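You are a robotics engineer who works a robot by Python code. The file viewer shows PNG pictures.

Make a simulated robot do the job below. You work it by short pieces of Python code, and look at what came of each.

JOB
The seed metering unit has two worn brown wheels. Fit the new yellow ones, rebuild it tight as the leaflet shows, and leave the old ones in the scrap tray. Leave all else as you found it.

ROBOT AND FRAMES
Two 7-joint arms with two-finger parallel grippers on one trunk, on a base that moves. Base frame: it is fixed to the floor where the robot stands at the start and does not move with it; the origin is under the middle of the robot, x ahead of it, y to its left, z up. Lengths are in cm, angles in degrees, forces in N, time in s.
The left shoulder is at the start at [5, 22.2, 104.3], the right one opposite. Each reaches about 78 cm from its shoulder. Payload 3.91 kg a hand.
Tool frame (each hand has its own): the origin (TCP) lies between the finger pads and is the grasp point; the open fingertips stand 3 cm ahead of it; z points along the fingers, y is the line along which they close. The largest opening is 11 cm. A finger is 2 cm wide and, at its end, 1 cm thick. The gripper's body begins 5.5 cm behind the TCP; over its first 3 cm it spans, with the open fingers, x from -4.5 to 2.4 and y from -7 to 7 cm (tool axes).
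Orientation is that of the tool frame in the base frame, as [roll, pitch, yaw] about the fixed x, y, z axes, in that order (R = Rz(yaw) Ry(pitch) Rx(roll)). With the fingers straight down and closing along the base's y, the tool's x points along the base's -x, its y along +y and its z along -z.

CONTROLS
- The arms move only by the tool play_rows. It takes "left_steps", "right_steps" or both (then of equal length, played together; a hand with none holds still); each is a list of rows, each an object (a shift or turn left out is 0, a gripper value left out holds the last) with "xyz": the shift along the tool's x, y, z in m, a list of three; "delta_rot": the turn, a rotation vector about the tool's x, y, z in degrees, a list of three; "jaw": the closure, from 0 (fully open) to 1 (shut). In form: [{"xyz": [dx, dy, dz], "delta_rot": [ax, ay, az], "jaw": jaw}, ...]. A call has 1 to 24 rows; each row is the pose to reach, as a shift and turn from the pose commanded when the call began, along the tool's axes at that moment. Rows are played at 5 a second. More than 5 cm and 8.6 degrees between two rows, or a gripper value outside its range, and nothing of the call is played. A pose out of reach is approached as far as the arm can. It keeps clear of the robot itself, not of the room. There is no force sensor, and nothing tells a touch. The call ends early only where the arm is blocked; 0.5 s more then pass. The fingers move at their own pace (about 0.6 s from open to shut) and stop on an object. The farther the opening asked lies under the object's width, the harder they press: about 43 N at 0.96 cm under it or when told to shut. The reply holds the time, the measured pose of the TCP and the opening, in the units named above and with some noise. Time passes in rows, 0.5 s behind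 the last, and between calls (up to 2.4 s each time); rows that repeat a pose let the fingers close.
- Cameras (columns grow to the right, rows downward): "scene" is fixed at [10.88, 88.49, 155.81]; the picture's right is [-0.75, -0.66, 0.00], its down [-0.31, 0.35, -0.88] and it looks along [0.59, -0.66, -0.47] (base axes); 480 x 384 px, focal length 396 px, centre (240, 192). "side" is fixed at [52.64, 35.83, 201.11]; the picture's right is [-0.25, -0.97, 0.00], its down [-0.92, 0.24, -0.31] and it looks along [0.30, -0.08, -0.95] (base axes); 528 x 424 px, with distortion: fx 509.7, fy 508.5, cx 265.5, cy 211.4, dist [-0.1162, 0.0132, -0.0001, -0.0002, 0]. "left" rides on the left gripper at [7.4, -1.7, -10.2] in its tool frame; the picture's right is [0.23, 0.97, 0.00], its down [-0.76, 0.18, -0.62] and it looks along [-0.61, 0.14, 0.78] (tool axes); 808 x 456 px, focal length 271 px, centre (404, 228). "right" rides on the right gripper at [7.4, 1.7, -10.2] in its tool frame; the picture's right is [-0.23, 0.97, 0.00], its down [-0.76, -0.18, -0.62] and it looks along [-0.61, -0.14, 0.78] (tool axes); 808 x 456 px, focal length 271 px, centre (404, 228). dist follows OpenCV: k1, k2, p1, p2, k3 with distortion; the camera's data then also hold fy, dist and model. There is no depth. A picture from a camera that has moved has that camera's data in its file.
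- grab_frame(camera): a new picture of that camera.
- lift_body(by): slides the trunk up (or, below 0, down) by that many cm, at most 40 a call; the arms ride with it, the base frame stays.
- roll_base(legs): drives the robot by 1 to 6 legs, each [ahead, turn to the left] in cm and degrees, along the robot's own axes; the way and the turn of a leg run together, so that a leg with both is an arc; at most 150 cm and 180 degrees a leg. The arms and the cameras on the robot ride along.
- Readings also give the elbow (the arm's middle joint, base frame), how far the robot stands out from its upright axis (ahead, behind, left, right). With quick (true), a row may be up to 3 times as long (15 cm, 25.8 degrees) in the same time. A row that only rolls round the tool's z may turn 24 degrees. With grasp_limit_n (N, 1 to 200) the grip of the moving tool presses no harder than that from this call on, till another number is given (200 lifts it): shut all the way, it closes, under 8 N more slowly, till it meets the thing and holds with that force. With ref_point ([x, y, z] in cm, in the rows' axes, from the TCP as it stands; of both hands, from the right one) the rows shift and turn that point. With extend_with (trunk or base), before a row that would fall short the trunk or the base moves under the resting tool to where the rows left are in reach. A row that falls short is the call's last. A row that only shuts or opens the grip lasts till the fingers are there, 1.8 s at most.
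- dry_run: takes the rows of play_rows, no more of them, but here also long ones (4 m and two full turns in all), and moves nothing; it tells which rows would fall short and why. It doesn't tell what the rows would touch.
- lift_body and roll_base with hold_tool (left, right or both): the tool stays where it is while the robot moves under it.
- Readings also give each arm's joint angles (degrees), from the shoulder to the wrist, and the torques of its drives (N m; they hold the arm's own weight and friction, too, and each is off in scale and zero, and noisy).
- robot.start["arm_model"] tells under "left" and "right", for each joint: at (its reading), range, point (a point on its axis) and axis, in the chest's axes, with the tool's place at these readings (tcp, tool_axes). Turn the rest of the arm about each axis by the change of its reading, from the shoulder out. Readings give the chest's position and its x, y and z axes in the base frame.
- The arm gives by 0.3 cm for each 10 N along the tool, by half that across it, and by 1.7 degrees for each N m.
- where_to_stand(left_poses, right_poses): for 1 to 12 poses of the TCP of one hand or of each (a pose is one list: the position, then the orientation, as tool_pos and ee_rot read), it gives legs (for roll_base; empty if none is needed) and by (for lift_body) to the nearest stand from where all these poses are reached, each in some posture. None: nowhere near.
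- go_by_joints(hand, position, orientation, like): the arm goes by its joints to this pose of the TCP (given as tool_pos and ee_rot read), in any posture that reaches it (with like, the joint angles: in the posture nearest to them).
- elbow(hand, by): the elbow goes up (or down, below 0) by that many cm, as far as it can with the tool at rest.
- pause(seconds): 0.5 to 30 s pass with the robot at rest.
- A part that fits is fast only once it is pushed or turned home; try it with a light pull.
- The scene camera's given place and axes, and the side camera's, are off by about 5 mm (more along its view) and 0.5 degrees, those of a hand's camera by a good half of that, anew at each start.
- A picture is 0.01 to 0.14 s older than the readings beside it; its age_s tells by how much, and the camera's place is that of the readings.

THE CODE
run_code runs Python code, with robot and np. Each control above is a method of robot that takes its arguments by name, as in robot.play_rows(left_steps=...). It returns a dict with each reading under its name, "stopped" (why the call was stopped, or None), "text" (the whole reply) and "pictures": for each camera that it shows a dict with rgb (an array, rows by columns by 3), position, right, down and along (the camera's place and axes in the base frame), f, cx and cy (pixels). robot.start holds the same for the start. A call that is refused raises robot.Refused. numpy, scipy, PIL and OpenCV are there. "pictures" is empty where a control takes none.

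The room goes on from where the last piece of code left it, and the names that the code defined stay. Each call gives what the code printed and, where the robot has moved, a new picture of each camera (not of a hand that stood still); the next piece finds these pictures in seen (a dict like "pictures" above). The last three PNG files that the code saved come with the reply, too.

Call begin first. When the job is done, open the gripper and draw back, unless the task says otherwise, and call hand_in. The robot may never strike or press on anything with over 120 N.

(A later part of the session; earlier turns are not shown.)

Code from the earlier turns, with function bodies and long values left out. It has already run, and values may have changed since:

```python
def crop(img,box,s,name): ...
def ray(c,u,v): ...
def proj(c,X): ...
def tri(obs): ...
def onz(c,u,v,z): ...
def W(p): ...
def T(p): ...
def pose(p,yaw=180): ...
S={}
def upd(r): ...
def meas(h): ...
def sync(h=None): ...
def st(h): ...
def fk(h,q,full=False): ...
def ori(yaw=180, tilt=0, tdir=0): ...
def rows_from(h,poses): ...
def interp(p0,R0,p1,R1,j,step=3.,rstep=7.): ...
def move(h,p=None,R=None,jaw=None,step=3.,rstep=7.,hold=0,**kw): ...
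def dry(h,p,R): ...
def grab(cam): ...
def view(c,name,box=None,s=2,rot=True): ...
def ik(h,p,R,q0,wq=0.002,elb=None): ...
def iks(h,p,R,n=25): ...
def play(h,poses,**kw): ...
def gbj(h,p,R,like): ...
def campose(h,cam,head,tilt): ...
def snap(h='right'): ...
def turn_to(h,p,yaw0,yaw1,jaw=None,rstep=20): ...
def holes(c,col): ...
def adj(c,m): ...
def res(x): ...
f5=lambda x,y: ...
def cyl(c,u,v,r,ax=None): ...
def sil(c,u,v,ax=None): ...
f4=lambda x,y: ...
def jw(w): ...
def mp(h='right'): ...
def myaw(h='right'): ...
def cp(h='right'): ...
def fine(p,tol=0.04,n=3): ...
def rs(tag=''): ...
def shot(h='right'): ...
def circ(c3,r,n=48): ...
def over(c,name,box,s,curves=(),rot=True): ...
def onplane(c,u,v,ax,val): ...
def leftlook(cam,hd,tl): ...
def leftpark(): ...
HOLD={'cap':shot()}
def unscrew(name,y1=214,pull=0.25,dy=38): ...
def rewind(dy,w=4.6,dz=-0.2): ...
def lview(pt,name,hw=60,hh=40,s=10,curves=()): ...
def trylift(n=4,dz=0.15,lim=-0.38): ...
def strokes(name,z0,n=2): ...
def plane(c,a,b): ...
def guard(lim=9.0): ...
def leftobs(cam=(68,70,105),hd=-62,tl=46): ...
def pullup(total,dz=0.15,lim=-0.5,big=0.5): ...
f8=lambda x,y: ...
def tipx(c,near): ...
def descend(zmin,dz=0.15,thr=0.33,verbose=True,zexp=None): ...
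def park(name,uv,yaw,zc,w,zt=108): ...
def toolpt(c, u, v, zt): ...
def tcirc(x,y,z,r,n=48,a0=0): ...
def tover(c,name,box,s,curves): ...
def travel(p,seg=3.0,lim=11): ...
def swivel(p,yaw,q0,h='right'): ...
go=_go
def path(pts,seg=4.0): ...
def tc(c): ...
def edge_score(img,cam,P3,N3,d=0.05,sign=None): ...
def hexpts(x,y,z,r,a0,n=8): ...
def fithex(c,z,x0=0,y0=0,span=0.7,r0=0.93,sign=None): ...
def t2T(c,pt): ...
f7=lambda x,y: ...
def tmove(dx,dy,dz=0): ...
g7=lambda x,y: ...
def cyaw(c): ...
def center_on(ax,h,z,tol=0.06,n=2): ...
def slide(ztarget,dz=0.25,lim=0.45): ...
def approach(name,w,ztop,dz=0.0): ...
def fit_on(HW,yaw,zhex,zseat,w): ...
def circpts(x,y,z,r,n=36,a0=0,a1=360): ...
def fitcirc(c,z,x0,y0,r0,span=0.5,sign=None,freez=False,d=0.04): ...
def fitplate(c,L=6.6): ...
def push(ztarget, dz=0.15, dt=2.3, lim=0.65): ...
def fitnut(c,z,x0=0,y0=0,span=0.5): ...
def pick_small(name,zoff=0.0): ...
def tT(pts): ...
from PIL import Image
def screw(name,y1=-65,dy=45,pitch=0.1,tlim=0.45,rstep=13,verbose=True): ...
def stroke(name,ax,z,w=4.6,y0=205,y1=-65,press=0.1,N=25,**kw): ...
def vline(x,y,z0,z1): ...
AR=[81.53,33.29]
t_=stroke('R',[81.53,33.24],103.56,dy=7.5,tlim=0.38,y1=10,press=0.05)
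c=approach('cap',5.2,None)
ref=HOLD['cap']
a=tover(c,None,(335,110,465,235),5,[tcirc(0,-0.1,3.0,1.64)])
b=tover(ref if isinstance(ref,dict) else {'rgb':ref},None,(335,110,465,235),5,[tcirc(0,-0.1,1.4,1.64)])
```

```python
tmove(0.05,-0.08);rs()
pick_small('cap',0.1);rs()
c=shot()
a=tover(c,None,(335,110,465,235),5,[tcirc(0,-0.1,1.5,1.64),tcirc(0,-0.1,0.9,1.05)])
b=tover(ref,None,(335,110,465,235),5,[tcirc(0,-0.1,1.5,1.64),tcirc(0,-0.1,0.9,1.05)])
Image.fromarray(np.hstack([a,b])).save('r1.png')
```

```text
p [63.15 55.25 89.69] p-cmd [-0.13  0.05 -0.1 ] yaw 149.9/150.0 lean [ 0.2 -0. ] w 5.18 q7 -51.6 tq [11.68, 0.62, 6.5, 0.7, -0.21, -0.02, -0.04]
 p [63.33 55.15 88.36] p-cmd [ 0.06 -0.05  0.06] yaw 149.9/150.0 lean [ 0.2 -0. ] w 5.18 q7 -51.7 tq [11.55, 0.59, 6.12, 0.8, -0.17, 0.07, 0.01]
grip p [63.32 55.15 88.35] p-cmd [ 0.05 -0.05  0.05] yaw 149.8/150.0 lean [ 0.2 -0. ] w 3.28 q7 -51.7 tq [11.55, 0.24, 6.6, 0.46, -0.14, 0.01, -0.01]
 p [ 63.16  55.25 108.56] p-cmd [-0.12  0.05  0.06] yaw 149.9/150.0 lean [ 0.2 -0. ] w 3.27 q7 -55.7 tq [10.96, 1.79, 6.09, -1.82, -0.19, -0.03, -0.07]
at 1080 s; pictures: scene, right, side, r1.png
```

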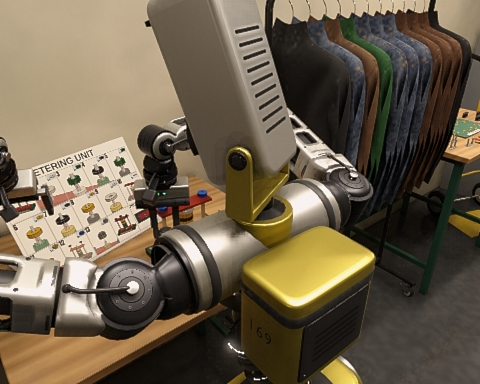

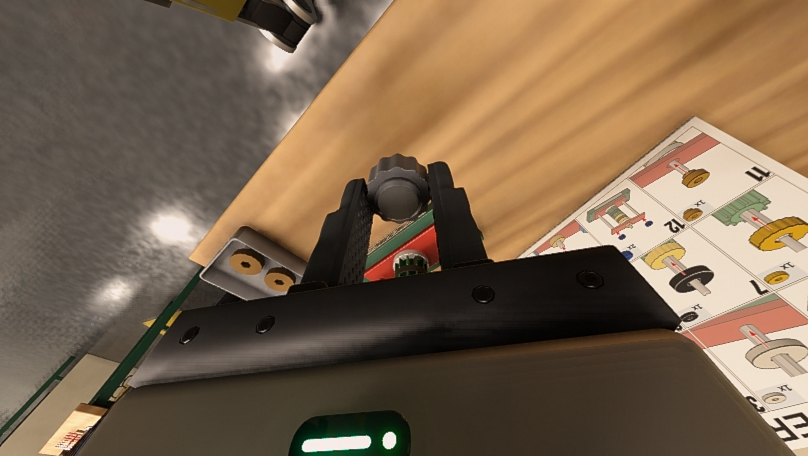

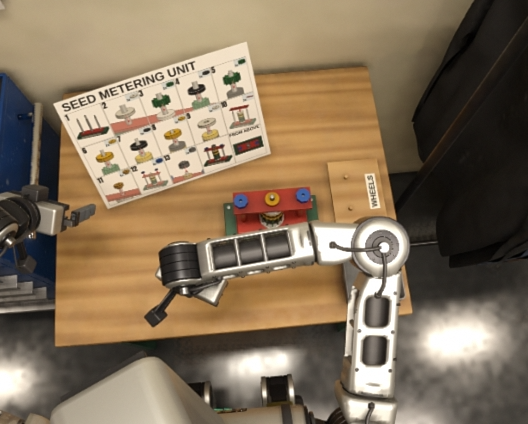

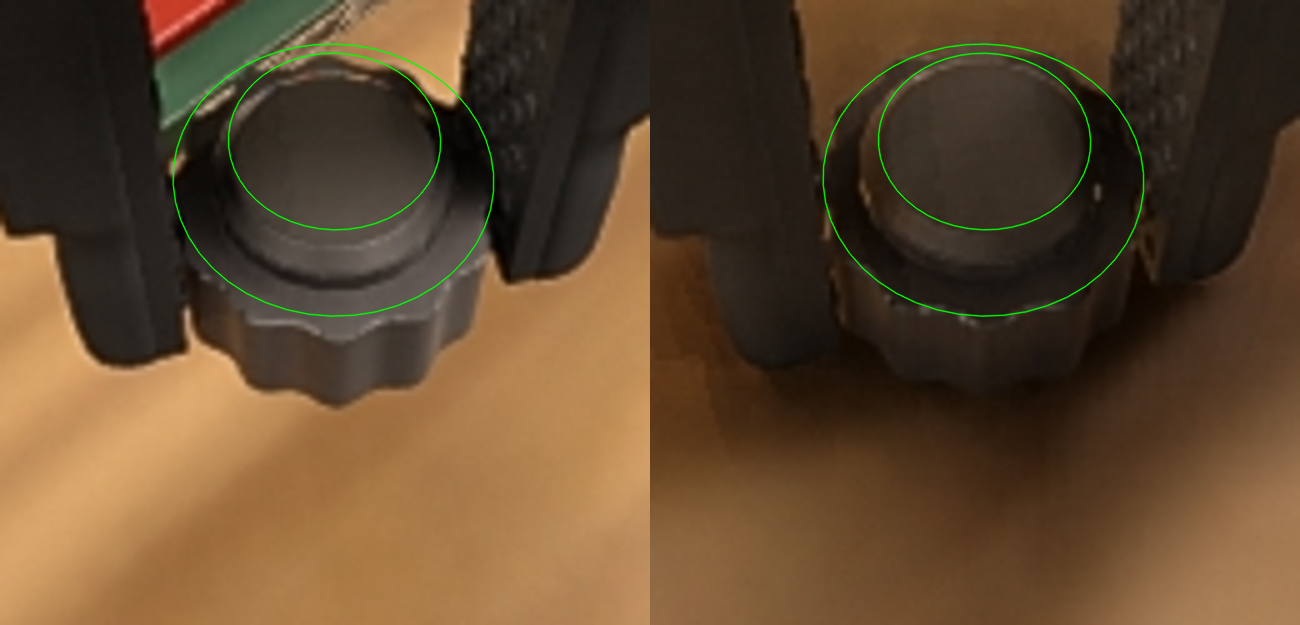

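```python
go(dp=[0,0,1.0]);path([[72,48,109.5],[81.6,39.78,109.5]])
go(yaw=205,rstep=22);go(dp=[0,0,-0.8],hold=1);rs()
leftobs((68,67,104.5),-64,46)
lview([81.5,39.7,103.2],'l1.png',50,40,10)
c=shot()
tover(c,'r1.png',(335,100,465,235),7,[tcirc(0.03,-0.1,1.7,1.64),tcirc(0.03,-0.1,mp()[2]-102.45,0.5),tcirc(0.03,-0.1,mp()[2]-101.05,1.6)])
```

```text
min rack gap 23.3 elbow [ 61.42  19.47 125.28]
 p [ 81.65  39.78 108.58] p-cmd [ 0.05  0.   -0.12] yaw 204.8/205.0 lean [-0.  -0.2] w 3.27 q7 -154.5 tq [14.58, 0.19, 6.76, -0.43, -0.16, 0.0, -0.02]
at 1091 s; pictures: scene, right, left, side, l1.png, r1.png
```

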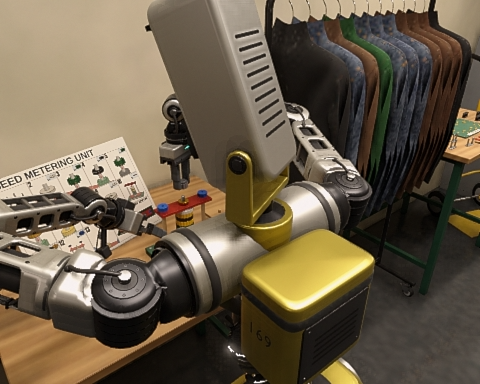

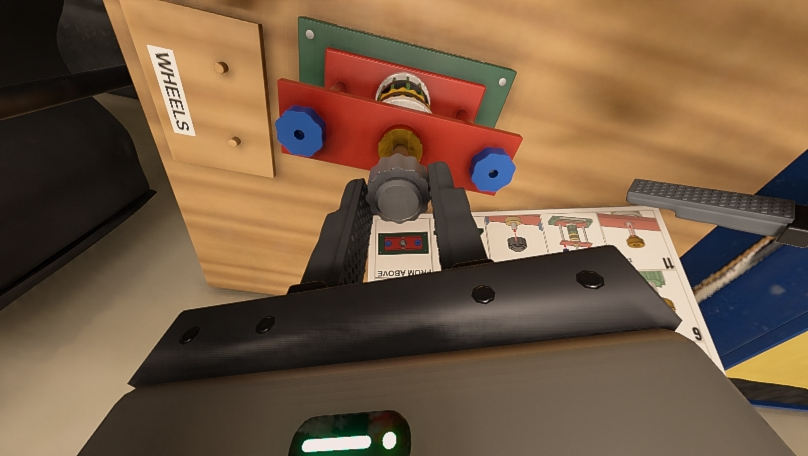

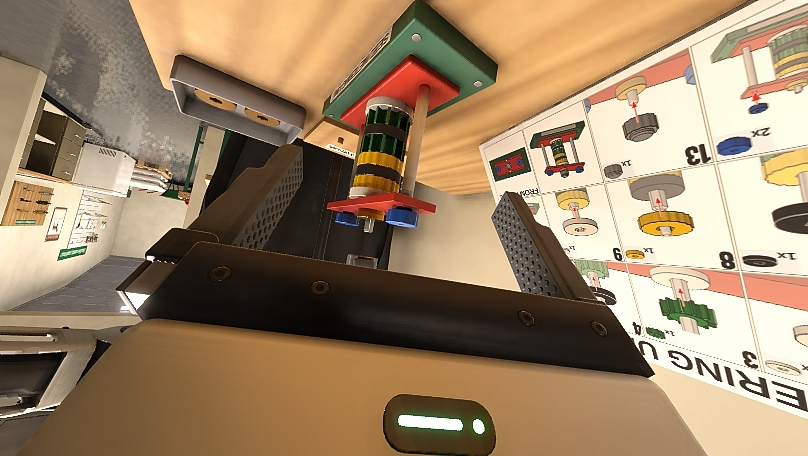

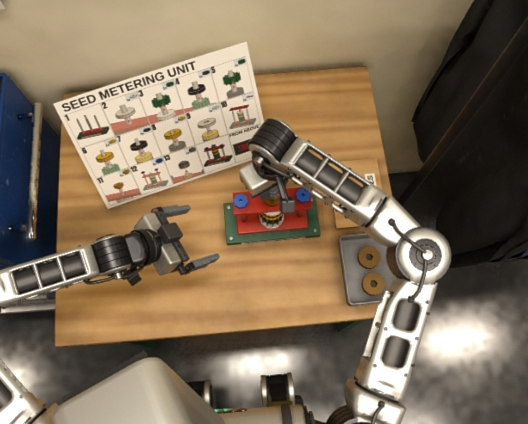

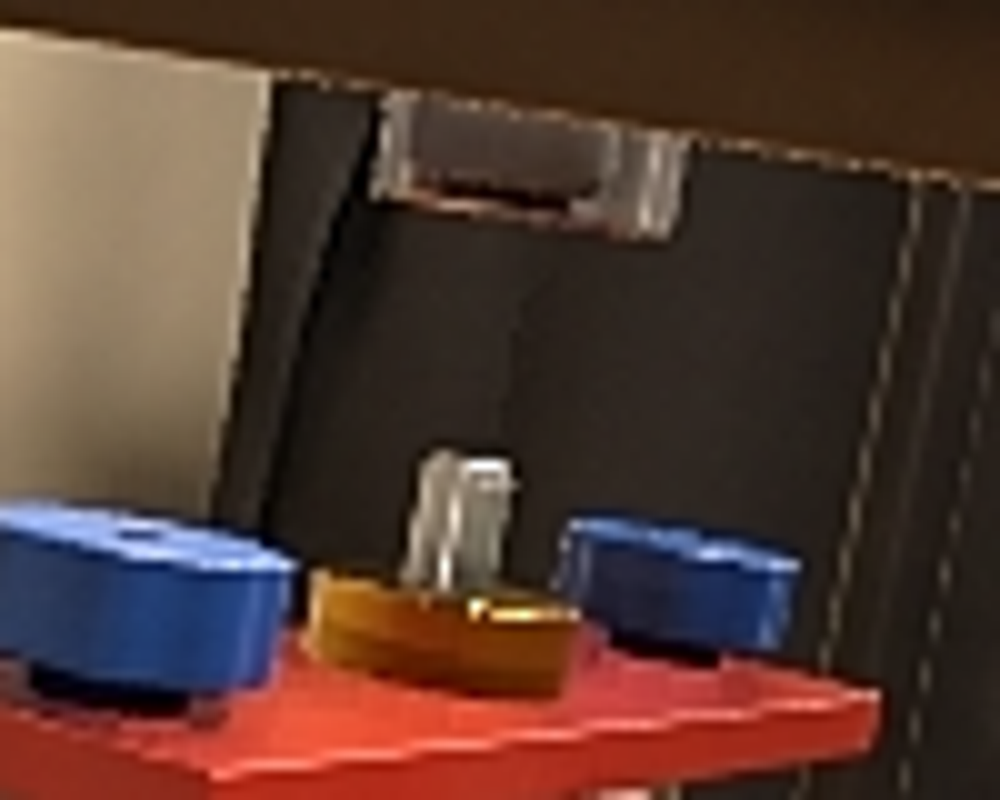

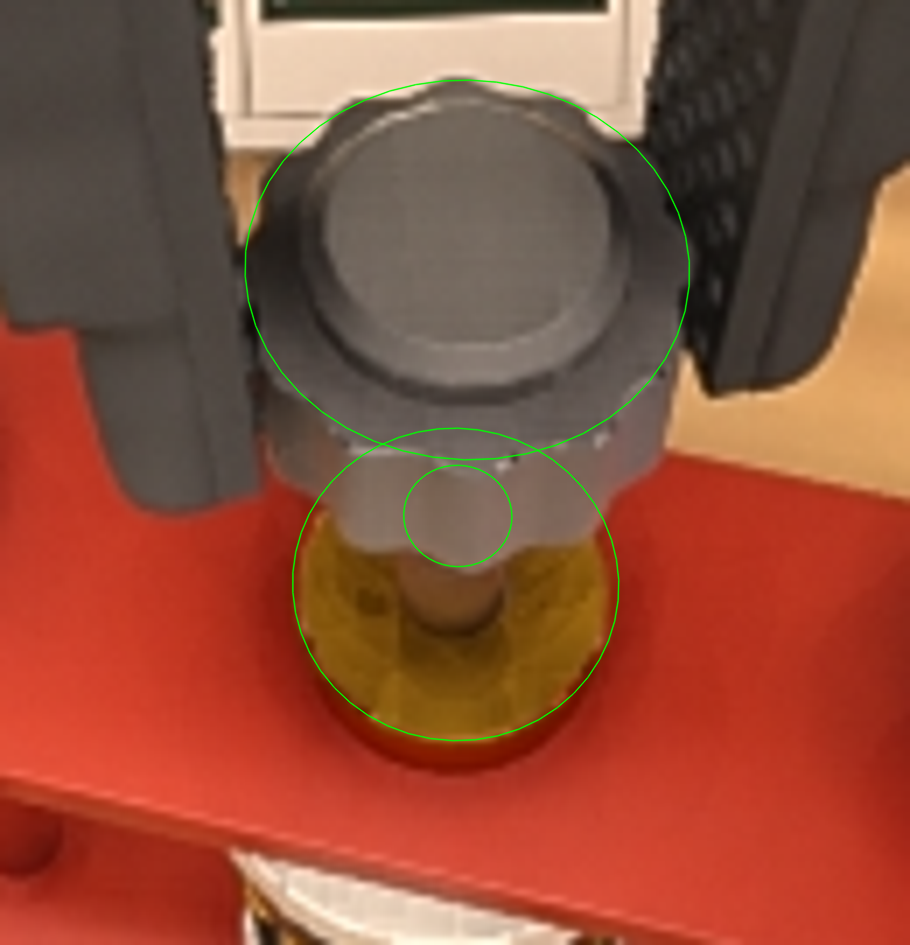

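```python
tmove(-0.06,0.02,-2.1);rs()
lview([81.5,39.7,103.2],'l1.png',45,34,12)
c=shot()
tover(c,'r1.png',(335,100,465,235),7,[tcirc(0.03,-0.1,1.7,1.64),tcirc(0.03,-0.1,mp()[2]-101.05,1.55)])
```

```text
p [ 81.58  39.76 106.75] p-cmd [-0.07 -0.06  0.15] yaw 204.8/205.0 lean [-0.  -0.1] w 3.27 q7 -154.1 tq [14.73, 0.6, 6.52, -0.32, -0.11, 0.04, 0.05]
at 1092 s; pictures: scene, right, side, l1.png, r1.png
```

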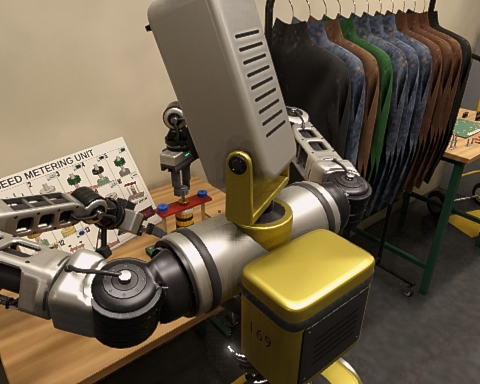

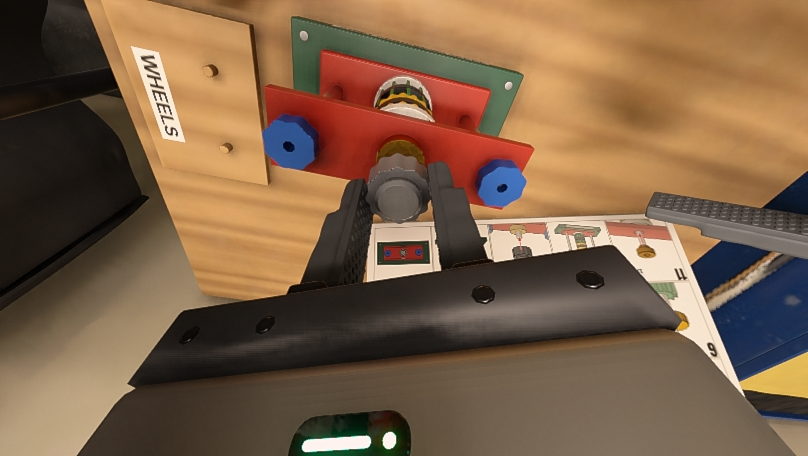

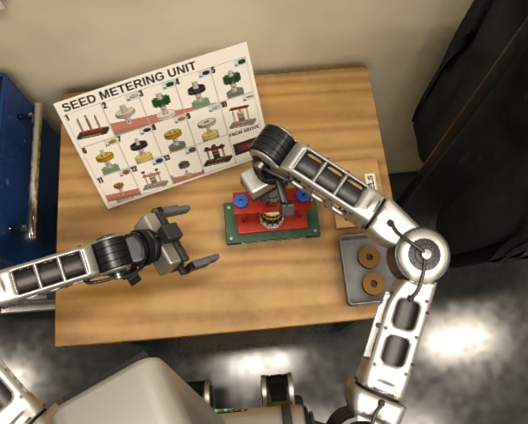

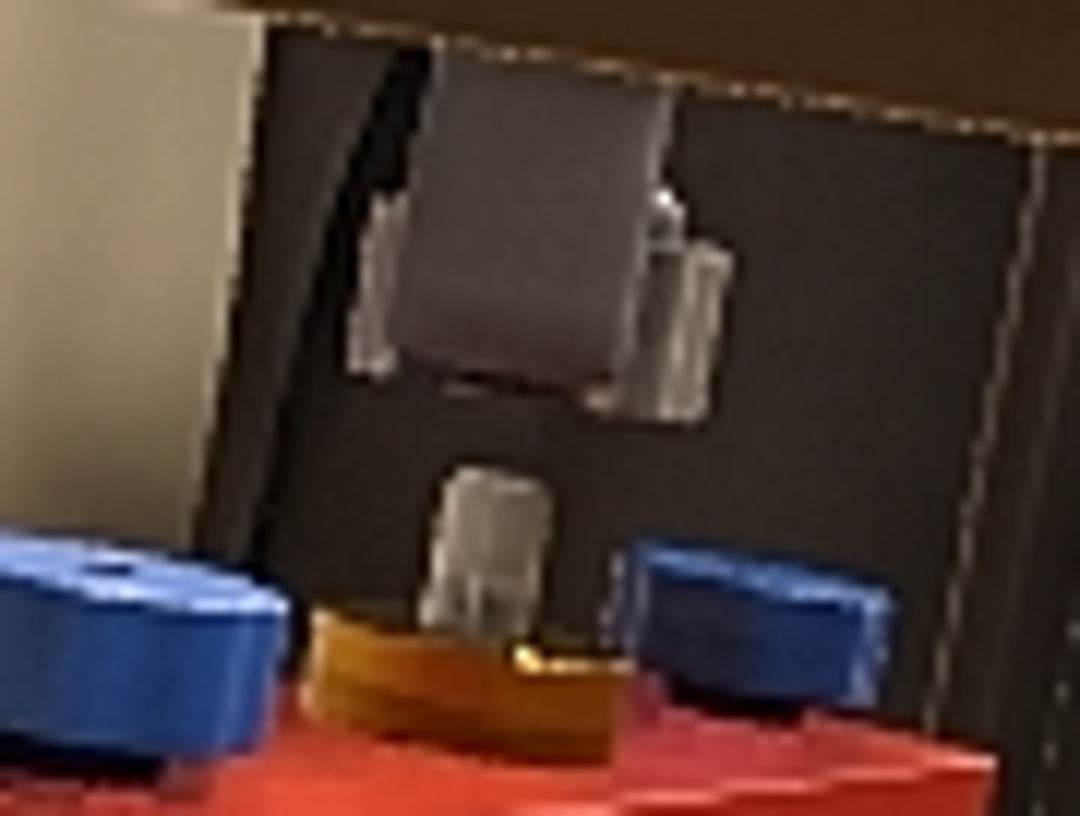

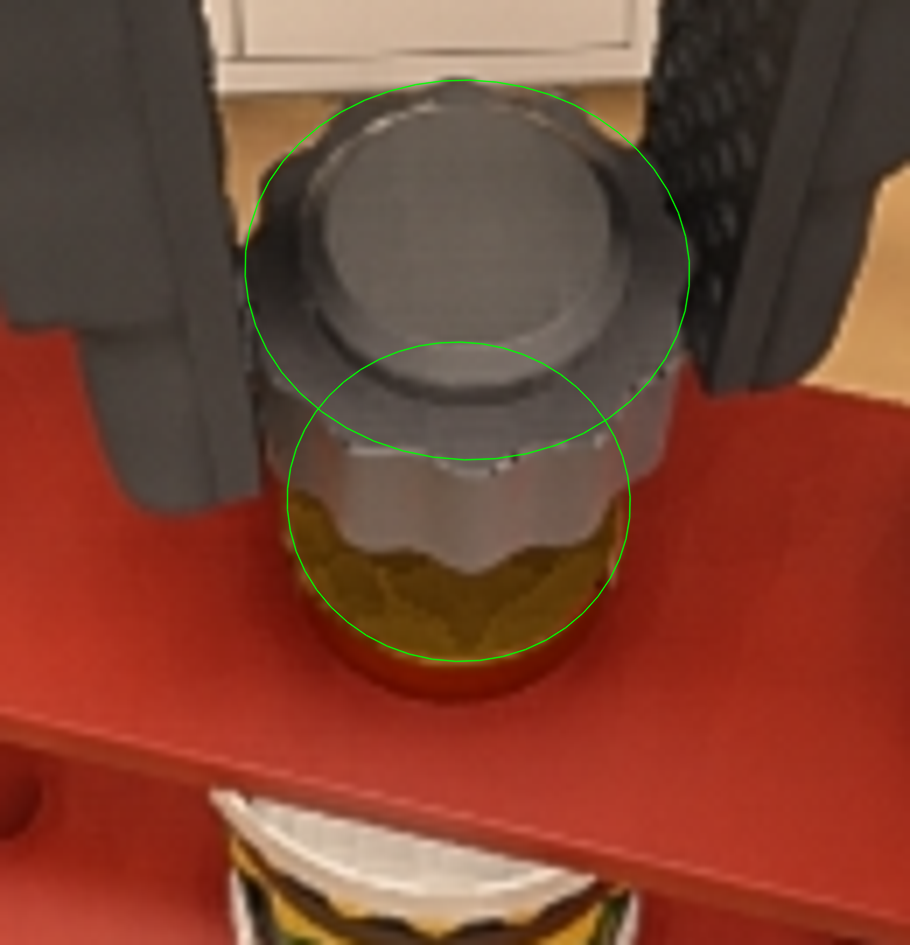

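```python
tmove(-0.1,0.05,-0.2);rs()
r_=push(104.3,0.15);rs()
lview([81.5,39.7,102.5],'l1.png',45,34,12)
c=shot()
tover(c,'r1.png',(335,100,465,235),7,[tcirc(0.03,-0.1,1.7,1.64),tcirc(0.03,-0.1,mp()[2]-101.05,1.55)])
```

```text
p [ 81.68  39.93 106.49] p-cmd [-0.03  0.02  0.09] yaw 204.8/205.0 lean [-0.  -0.1] w 3.27 q7 -154.2 tq [14.21, 0.08, 6.38, -0.71, -0.09, -0.02, -0.07]
contact [ 81.63  39.84 105.03] lag 0.49 [106.49 106.27 106.11 105.89 105.78 105.65 105.53 105.46 105.34 105.15 105.1  105.05 105.03] [14.21 14.14 14.52 14.26 14.6  14.29 14.01 13.73 12.67 13.26 11.93 12.   10.57]
 p [ 81.63  39.84 105.03] p-cmd [-0.09 -0.07  0.43] yaw 204.8/205.0 lean [-0.1 -0.3] w 3.27 q7 -153.9 tq [10.57, -0.08, 4.37, -0.22, -0.28, -0.53, -0.07]
at 1098 s; pictures: scene, right, side, l1.png, r1.png
```

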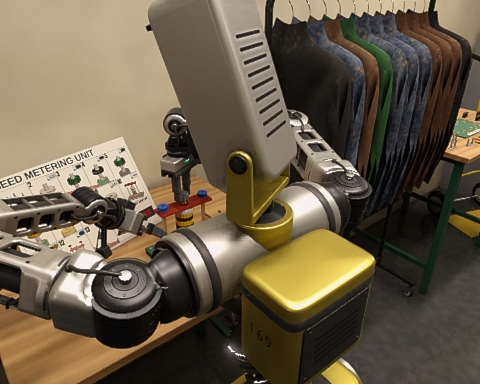

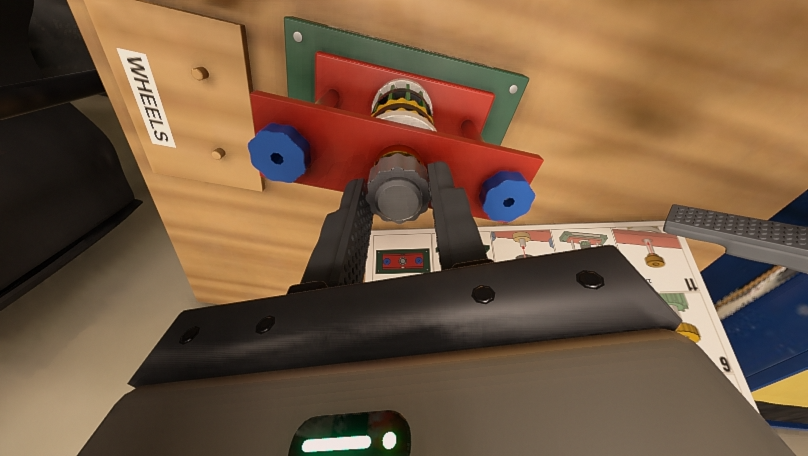

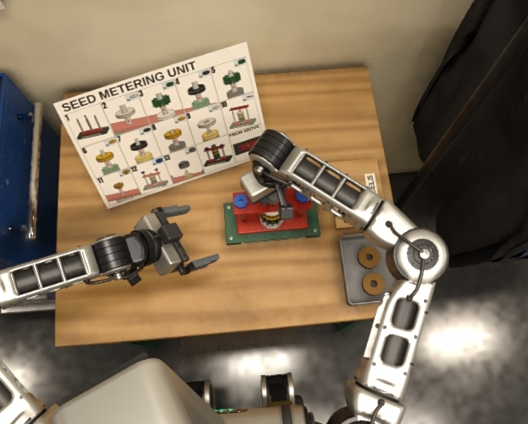

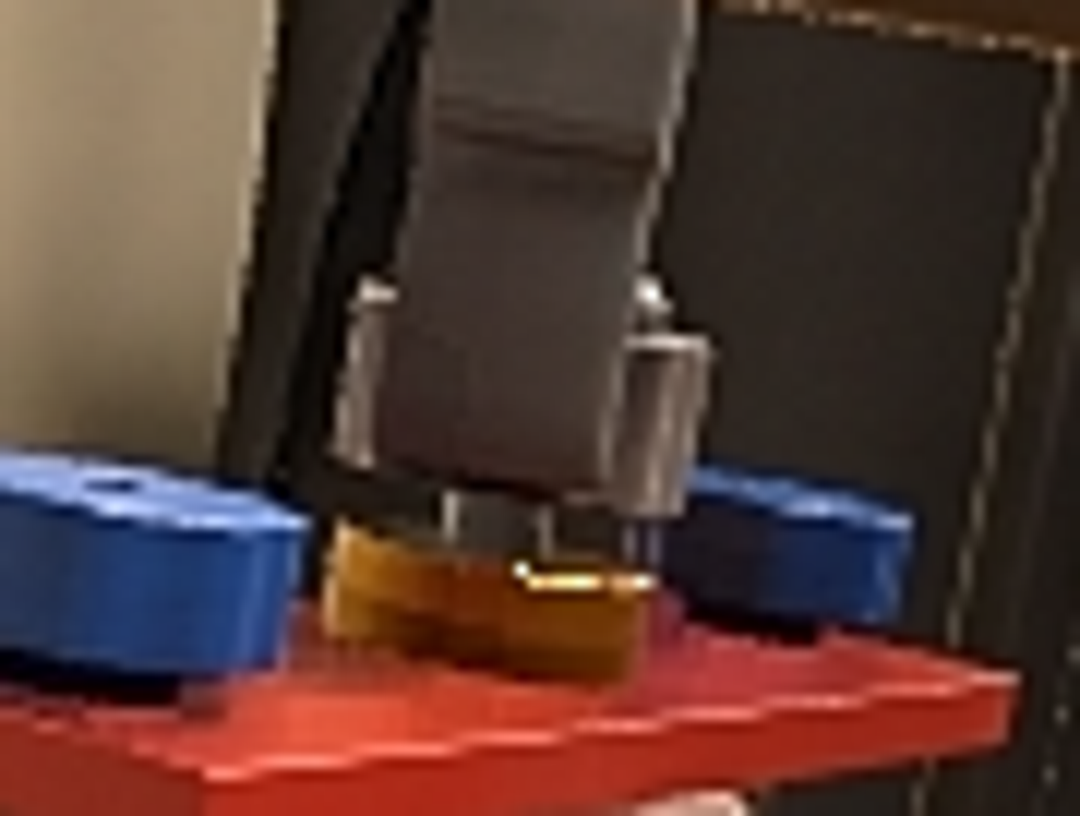

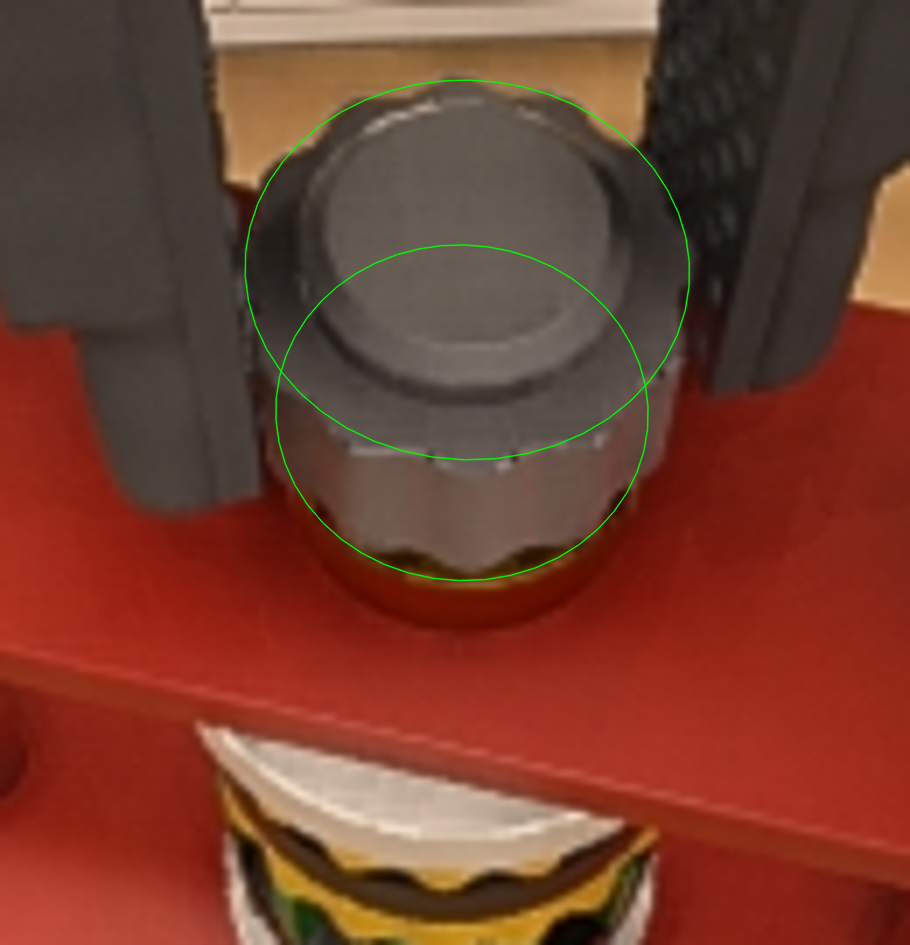

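```python
go(dp=[-0.1,-0.1,0],hold=2);rs()
go(dp=[0,0,-0.15],hold=2);rs()
lview([81.5,39.7,102.5],'l1.png',45,34,12)
```

```text
p [ 81.62  39.83 105.01] p-cmd [0.   0.02 0.41] yaw 204.8/205.0 lean [ 0.  -0.1] w 3.27 q7 -154.0 tq [10.6, 0.69, 3.49, -0.85, -0.54, -0.14, -0.04]
 p [ 81.62  39.82 104.92] p-cmd [0.   0.01 0.47] yaw 204.8/205.0 lean [ 0.2 -0. ] w 3.27 q7 -153.8 tq [9.55, 0.04, 3.32, -0.17, -0.1, -0.04, 0.03]
at 1100 s; pictures: scene, side, l1.png
```

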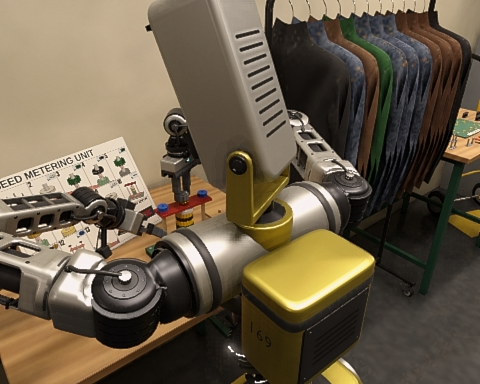

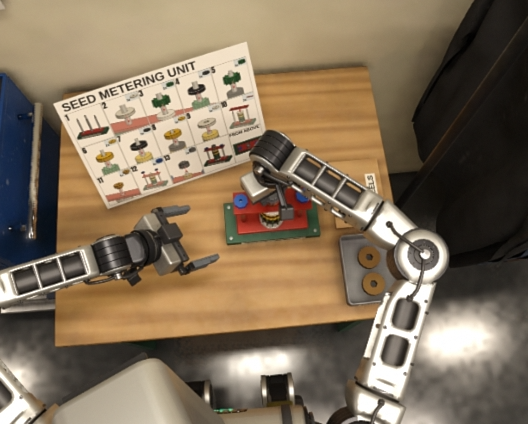

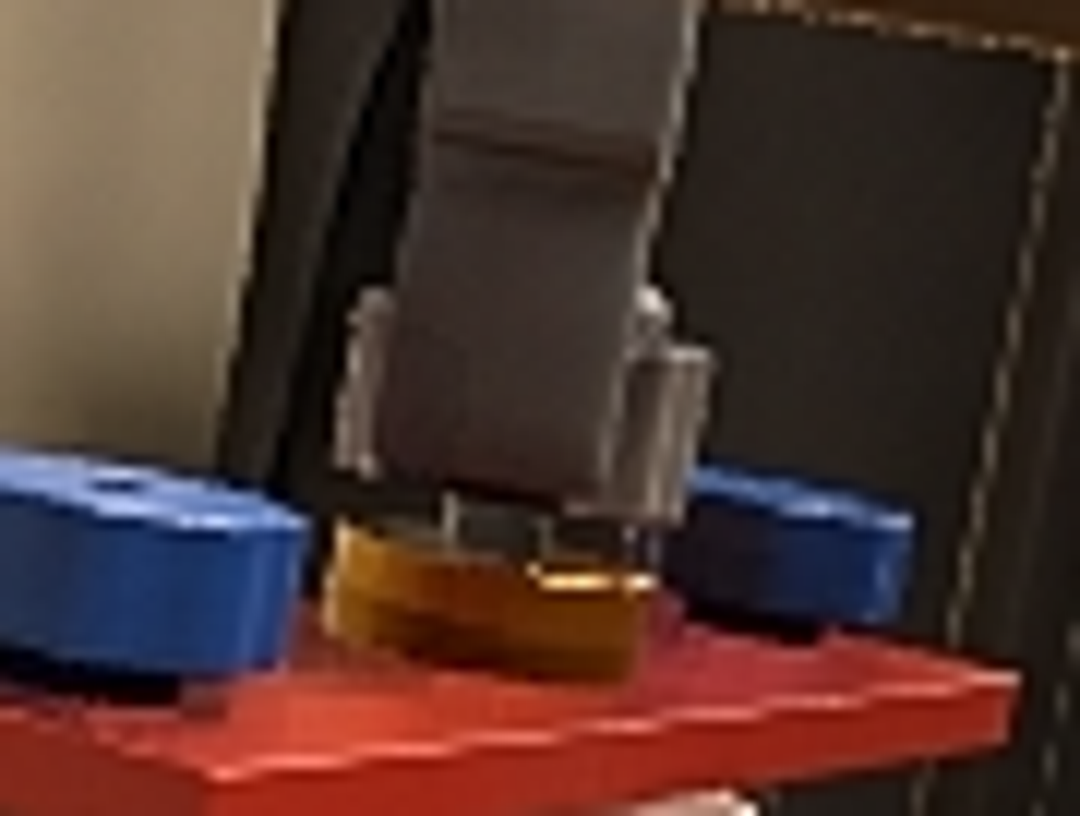

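```python
t_=screw('cap',y1=85,dy=30,tlim=0.3);print(t_)
lview([81.5,39.7,102.5],'l1.png',45,34,12)
```

```text
turn 30 p [ 81.72  39.74 104.62] e [ 0.11 -0.08  0.17] lag 0.0 t7 0.08 t1 12.86 w 3.27 q7 -124.4
 turn 60 p [ 81.57  39.57 104.6 ] e [-0.05 -0.24  0.15] lag 0.1 t7 0.05 t1 12.88 w 3.27 q7 -94.2
 turn 90 p [ 81.36  39.61 104.48] e [-0.26 -0.2   0.03] lag 0.1 t7 0.04 t1 13.91 w 3.27 q7 -64.6
 turn 120 p [ 81.4   39.54 104.43] e [-0.21 -0.27 -0.02] lag -0.2 t7 -0.01 t1 15.14 w 3.27 q7 -34.5
False
at 1103 s; pictures: scene, right, side, l1.png
```

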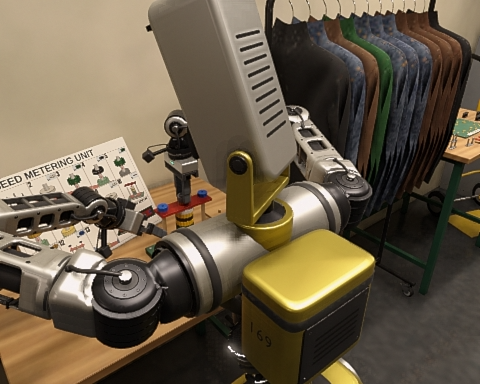

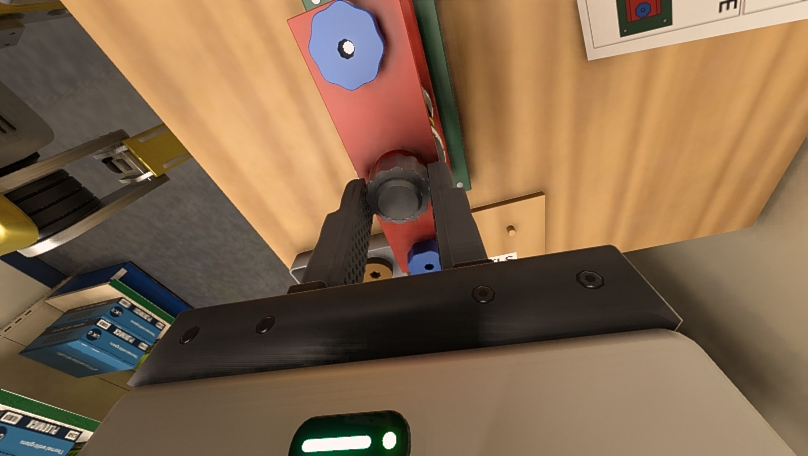

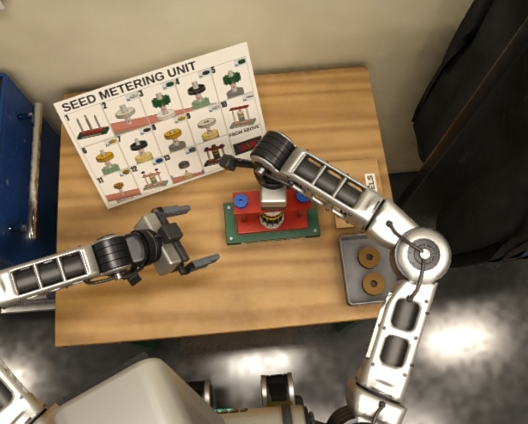

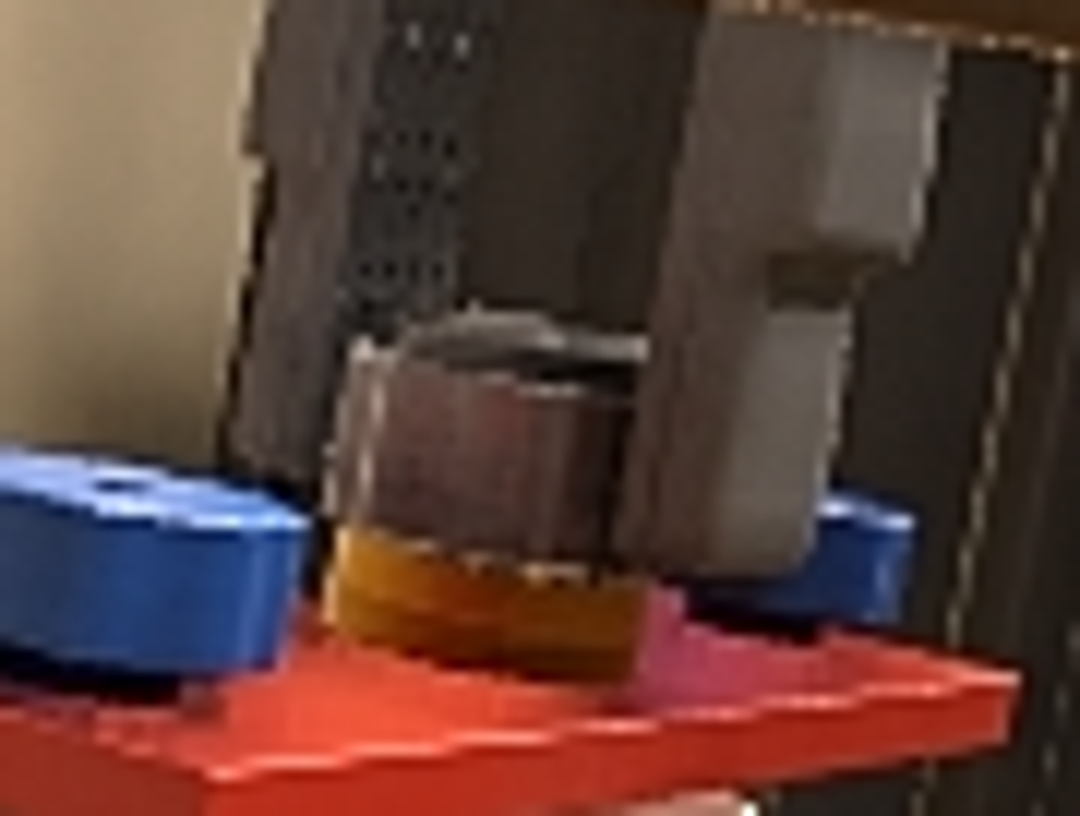

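```python
go(dp=[-0.1,-0.1,-0.2]);rs()
t_=screw('cap',y1=-65,dy=15,tlim=0.3);print(t_)
e=mp()-cp();go(dp=[0,0,e[2]]);rs()
f_=trylift(4,0.15,-0.42);print('free' if f_ else 'held');rs()
lview([81.5,39.7,102.5],'l1.png',45,34,12)
```

```text
p [ 81.39  39.54 104.43] p-cmd [-0.12 -0.17  0.18] yaw 84.7/85.0 lean [ 0. -0.] w 3.27 q7 -34.1 tq [12.82, -0.33, 5.62, -0.55, -0.31, -0.56, 0.05]
 turn 135 p [ 81.54  39.48 104.38] e [ 0.03 -0.23  0.13] lag 0.0 t7 0.06 t1 13.4 w 3.27 q7 -19.4
 turn 150 p [ 81.52  39.49 104.37] e [ 0.   -0.22  0.12] lag -0.1 t7 0.03 t1 13.53 w 3.27 q7 -4.7
 turn 165 p [ 81.49  39.51 104.36] e [-0.03 -0.21  0.11] lag 0.3 t7 0.09 t1 13.67 w 3.27 q7 10.3
 turn 180 p [ 81.38  39.73 104.36] e [-0.13  0.02  0.11] lag 0.2 t7 0.06 t1 13.64 w 3.27 q7 25.5
 turn 195 p [ 81.37  39.78 104.35] e [-0.14  0.07  0.1 ] lag 0.1 t7 0.1 t1 13.21 w 3.27 q7 40.5
 turn 210 p [ 81.35  39.75 104.41] e [-0.17  0.03  0.16] lag 0.2 t7 -0.07 t1 12.73 w 3.27 q7 55.0
 turn 225 p [ 81.36  39.78 104.41] e [-0.15  0.07  0.16] lag 0.3 t7 0.06 t1 14.41 w 3.27 q7 69.4
 turn 240 p [ 81.44  39.94 104.5 ] e [-0.08  0.23  0.25] lag 0.3 t7 0.1 t1 13.16 w 3.27 q7 84.4
 turn 255 p [ 81.45  39.97 104.5 ] e [-0.06  0.25  0.25] lag 0.1 t7 0.03 t1 14.35 w 3.27 q7 99.6
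 turn 270 p [ 81.47  39.86 104.35] e [-0.04  0.15  0.1 ] lag 0.3 t7 0.02 t1 14.16 w 3.27 q7 114.1
False
 p [ 81.46  39.86 104.35] p-cmd [-0.05  0.14  0.  ] yaw -64.7/-65.0 lean [-0.1  0.2] w 3.27 q7 114.1 tq [15.4, 1.13, 5.33, -1.77, -0.83, 0.47, 0.05]
  lift [ 81.47  39.86 104.35] -0.15 15.25
  lift [ 81.47  39.86 104.35] -0.3 17.51
  lift [ 81.47  39.86 104.35] -0.45 17.53
held
 p [ 81.46  39.85 104.35] p-cmd [-0.05  0.13 -0.  ] yaw -64.8/-65.0 lean [-0.1  0.4] w 3.27 q7 114.1 tq [13.31, 1.57, 4.33, -3.04, -1.06, 0.85, -0.08]
at 1114 s; pictures: scene, right, side, l1.png
```

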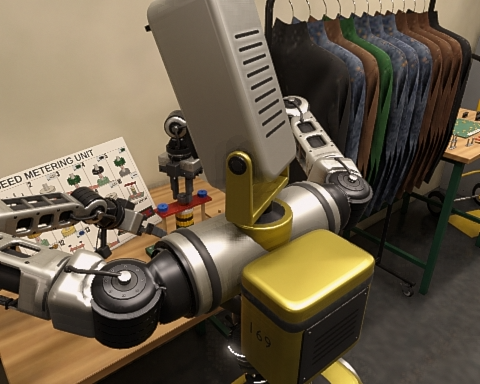

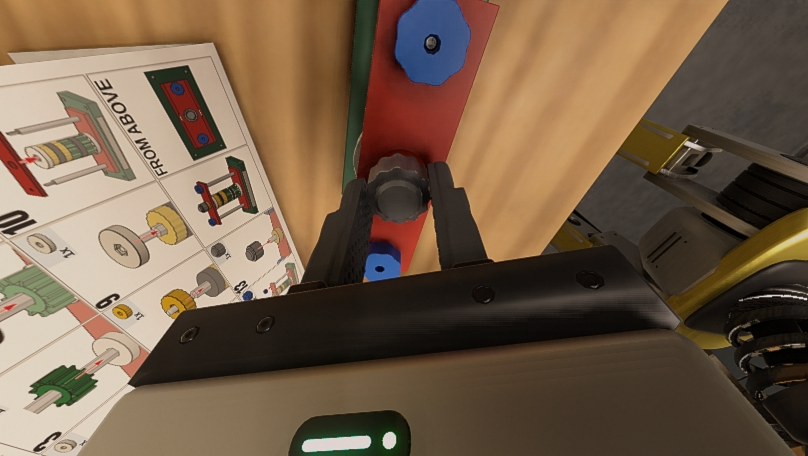

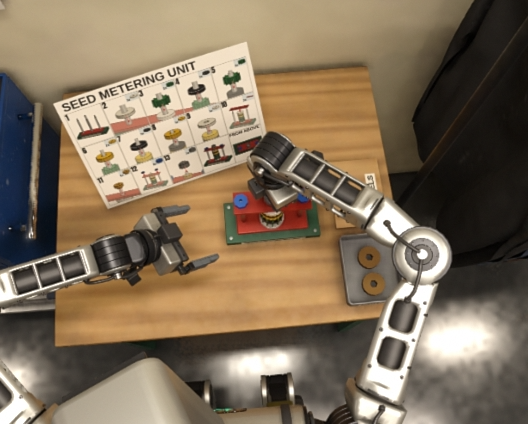

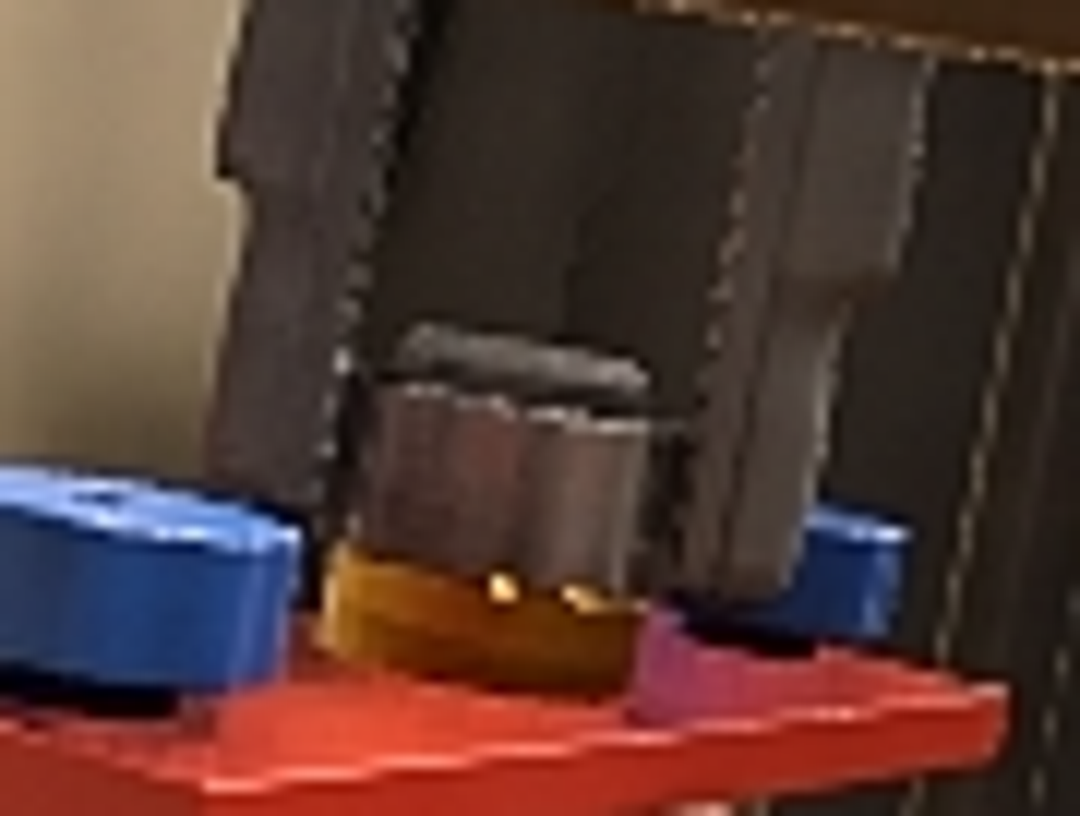

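```python
AC=[81.52,39.74]
t_=stroke('cap',AC,104.4,w=5.0,dy=7.5,tlim=0.36,y1=-65,press=0.05);print(t_)
lview([81.5,39.7,102.5],'l1.png',45,34,12)
c=shot()
tover(c,'r1.png',(335,100,465,235),7,[tcirc(0.03,-0.1,1.7,1.64)])
```

```text
grip p [ 81.61  39.74 104.43] p-cmd [ 0.09 -0.    0.03] yaw 205.2/205.0 lean [0.  0.2] w 3.26 q7 -153.9 tq [14.49, 1.87, 6.47, -0.67, -0.47, 0.39, -0.07]
 turn 277.5 p [ 81.63  39.74 104.43] e [0.11 0.   0.08] lag 0.2 t7 -0.03 t1 14.38 w 3.23 q7 -146.6
 turn 285.0 p [ 81.62  39.74 104.43] e [ 0.1  -0.    0.08] lag -0.1 t7 0.07 t1 14.76 w 3.23 q7 -138.8
 turn 292.5 p [ 81.62  39.75 104.43] e [0.1  0.01 0.08] lag 0.0 t7 0.01 t1 15.49 w 3.23 q7 -131.3
 turn 300.0 p [ 81.62  39.74 104.44] e [ 0.1  -0.    0.09] lag 0.0 t7 0.03 t1 15.29 w 3.23 q7 -124.0
 turn 307.5 p [ 81.61  39.74 104.44] e [ 0.09 -0.    0.09] lag 0.1 t7 0.06 t1 14.58 w 3.23 q7 -116.3
 turn 315.0 p [ 81.62  39.72 104.44] e [ 0.1  -0.02  0.09] lag -0.1 t7 0.05 t1 13.92 w 3.23 q7 -108.8
 turn 322.5 p [ 81.6   39.71 104.43] e [ 0.08 -0.03  0.08] lag 0.2 t7 0.04 t1 14.61 w 3.23 q7 -101.2
 turn 330.0 p [ 81.61  39.72 104.43] e [ 0.09 -0.02  0.08] lag 0.0 t7 0.0 t1 14.65 w 3.23 q7 -93.7
 turn 337.5 p [ 81.62  39.73 104.43] e [ 0.1  -0.01  0.08] lag 0.2 t7 0.0 t1 15.06 w 3.23 q7 -86.6
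 turn 345.0 p [ 81.61  39.73 104.44] e [ 0.09 -0.01  0.09] lag 0.2 t7 0.01 t1 15.91 w 3.23 q7 -79.0
 turn 352.5 p [ 81.61  39.73 104.44] e [ 0.09 -0.01  0.09] lag -0.2 t7 0.06 t1 14.95 w 3.23 q7 -71.3
 turn 360.0 p [ 81.62  39.72 104.43] e [ 0.1  -0.02  0.08] lag 0.0 t7 0.02 t1 14.35 w 3.23 q7 -64.1
 turn 367.5 p [ 81.62  39.72 104.43] e [ 0.1  -0.02  0.08] lag -0.1 t7 0.04 t1 14.75 w 3.23 q7 -56.5
 turn 375.0 p [ 81.62  39.72 104.43] e [ 0.1  -0.02  0.08] lag 0.3 t7 0.06 t1 13.61 w 3.23 q7 -49.1
 turn 382.5 p [ 81.62  39.72 104.43] e [ 0.1  -0.02  0.08] lag -0.1 t7 0.01 t1 15.22 w 3.23 q7 -41.5
 turn 390.0 p [ 81.62  39.72 104.43] e [ 0.1  -0.02  0.08] lag -0.1 t7 0.06 t1 14.67 w 3.23 q7 -33.9
 turn 397.5 p [ 81.61  39.72 104.43] e [ 0.09 -0.02  0.08] lag -0.1 t7 0.02 t1 14.51 w 3.23 q7 -26.4
 turn 405.0 p [ 81.61  39.72 104.43] e [ 0.09 -0.02  0.08] lag 0.0 t7 0.03 t1 14.54 w 3.23 q7 -18.9
 turn 412.5 p [ 81.59  39.72 104.43] e [ 0.07 -0.02  0.08] lag -0.1 t7 0.0 t1 15.93 w 3.23 q7 -11.5
 turn 420.0 p [ 81.6   39.71 104.43] e [ 0.08 -0.03  0.08] lag 0.0 t7 0.03 t1 15.23 w 3.23 q7 -4.1
 turn 427.5 p [ 81.59  39.73 104.43] e [ 0.07 -0.01  0.08] lag -0.1 t7 0.04 t1 14.95 w 3.23 q7 3.5
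 turn 435.0 p [ 81.6   39.73 104.43] e [ 0.08 -0.01  0.08] lag 0.0 t7 0.03 t1 15.34 w 3.23 q7 10.8
 turn 442.5 p [ 81.6   39.73 104.43] e [ 0.08 -0.01  0.08] lag -0.1 t7 0.02 t1 14.71 w 3.23 q7 18.4
 turn 450.0 p [ 81.59  39.72 104.43] e [ 0.07 -0.02  0.08] lag 0.0 t7 0.01 t1 15.67 w 3.23 q7 25.7
 turn 457.5 p [ 81.59  39.73 104.43] e [ 0.07 -0.01  0.08] lag 0.1 t7 0.07 t1 15.71 w 3.23 q7 33.4
 turn 465.0 p [ 81.59  39.73 104.44] e [ 0.07 -0.01  0.09] lag 0.0 t7 0.09 t1 15.47 w 3.23 q7 40.6
 turn 472.5 p [ 81.58  39.73 104.44] e [ 0.06 -0.01  0.09] lag 0.1 t7 0.02 t1 16.07 w 3.23 q7 48.3
 turn 480.0 p [ 81.59  39.73 104.44] e [ 0.07 -0.01  0.09] lag 0.0 t7 0.06 t1 15.18 w 3.23 q7 55.4
 turn 487.5 p [ 81.6   39.74 104.44] e [ 0.08 -0.    0.09] lag 0.2 t7 0.05 t1 15.11 w 3.23 q7 62.6
 turn 495.0 p [ 81.59  39.73 104.44] e [ 0.07 -0.01  0.09] lag 0.1 t7 0.05 t1 14.62 w 3.23 q7 70.2
 turn 502.5 p [ 81.59  39.73 104.44] e [ 0.07 -0.01  0.09] lag 0.1 t7 0.03 t1 14.92 w 3.23 q7 77.8
 turn 510.0 p [ 81.6   39.76 104.44] e [0.08 0.02 0.09] lag 0.1 t7 0.03 t1 15.76 w 3.23 q7 85.2
 turn 517.5 p [ 81.6   39.75 104.45] e [0.08 0.01 0.1 ] lag 0.2 t7 0.07 t1 14.99 w 3.23 q7 92.6
 turn 525.0 p [ 81.59  39.75 104.45] e [0.07 0.01 0.1 ] lag -0.1 t7 0.06 t1 15.34 w 3.23 q7 100.5
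 turn 532.5 p [ 81.6   39.75 104.44] e [0.08 0.01 0.09] lag -0.1 t7 0.02 t1 14.99 w 3.23 q7 107.8
 turn 540.0 p [ 81.59  39.75 104.43] e [0.07 0.01 0.08] lag -0.1 t7 0.01 t1 14.88 w 3.23 q7 115.5
False
at 1138 s; pictures: scene, side, l1.png, r1.png
```

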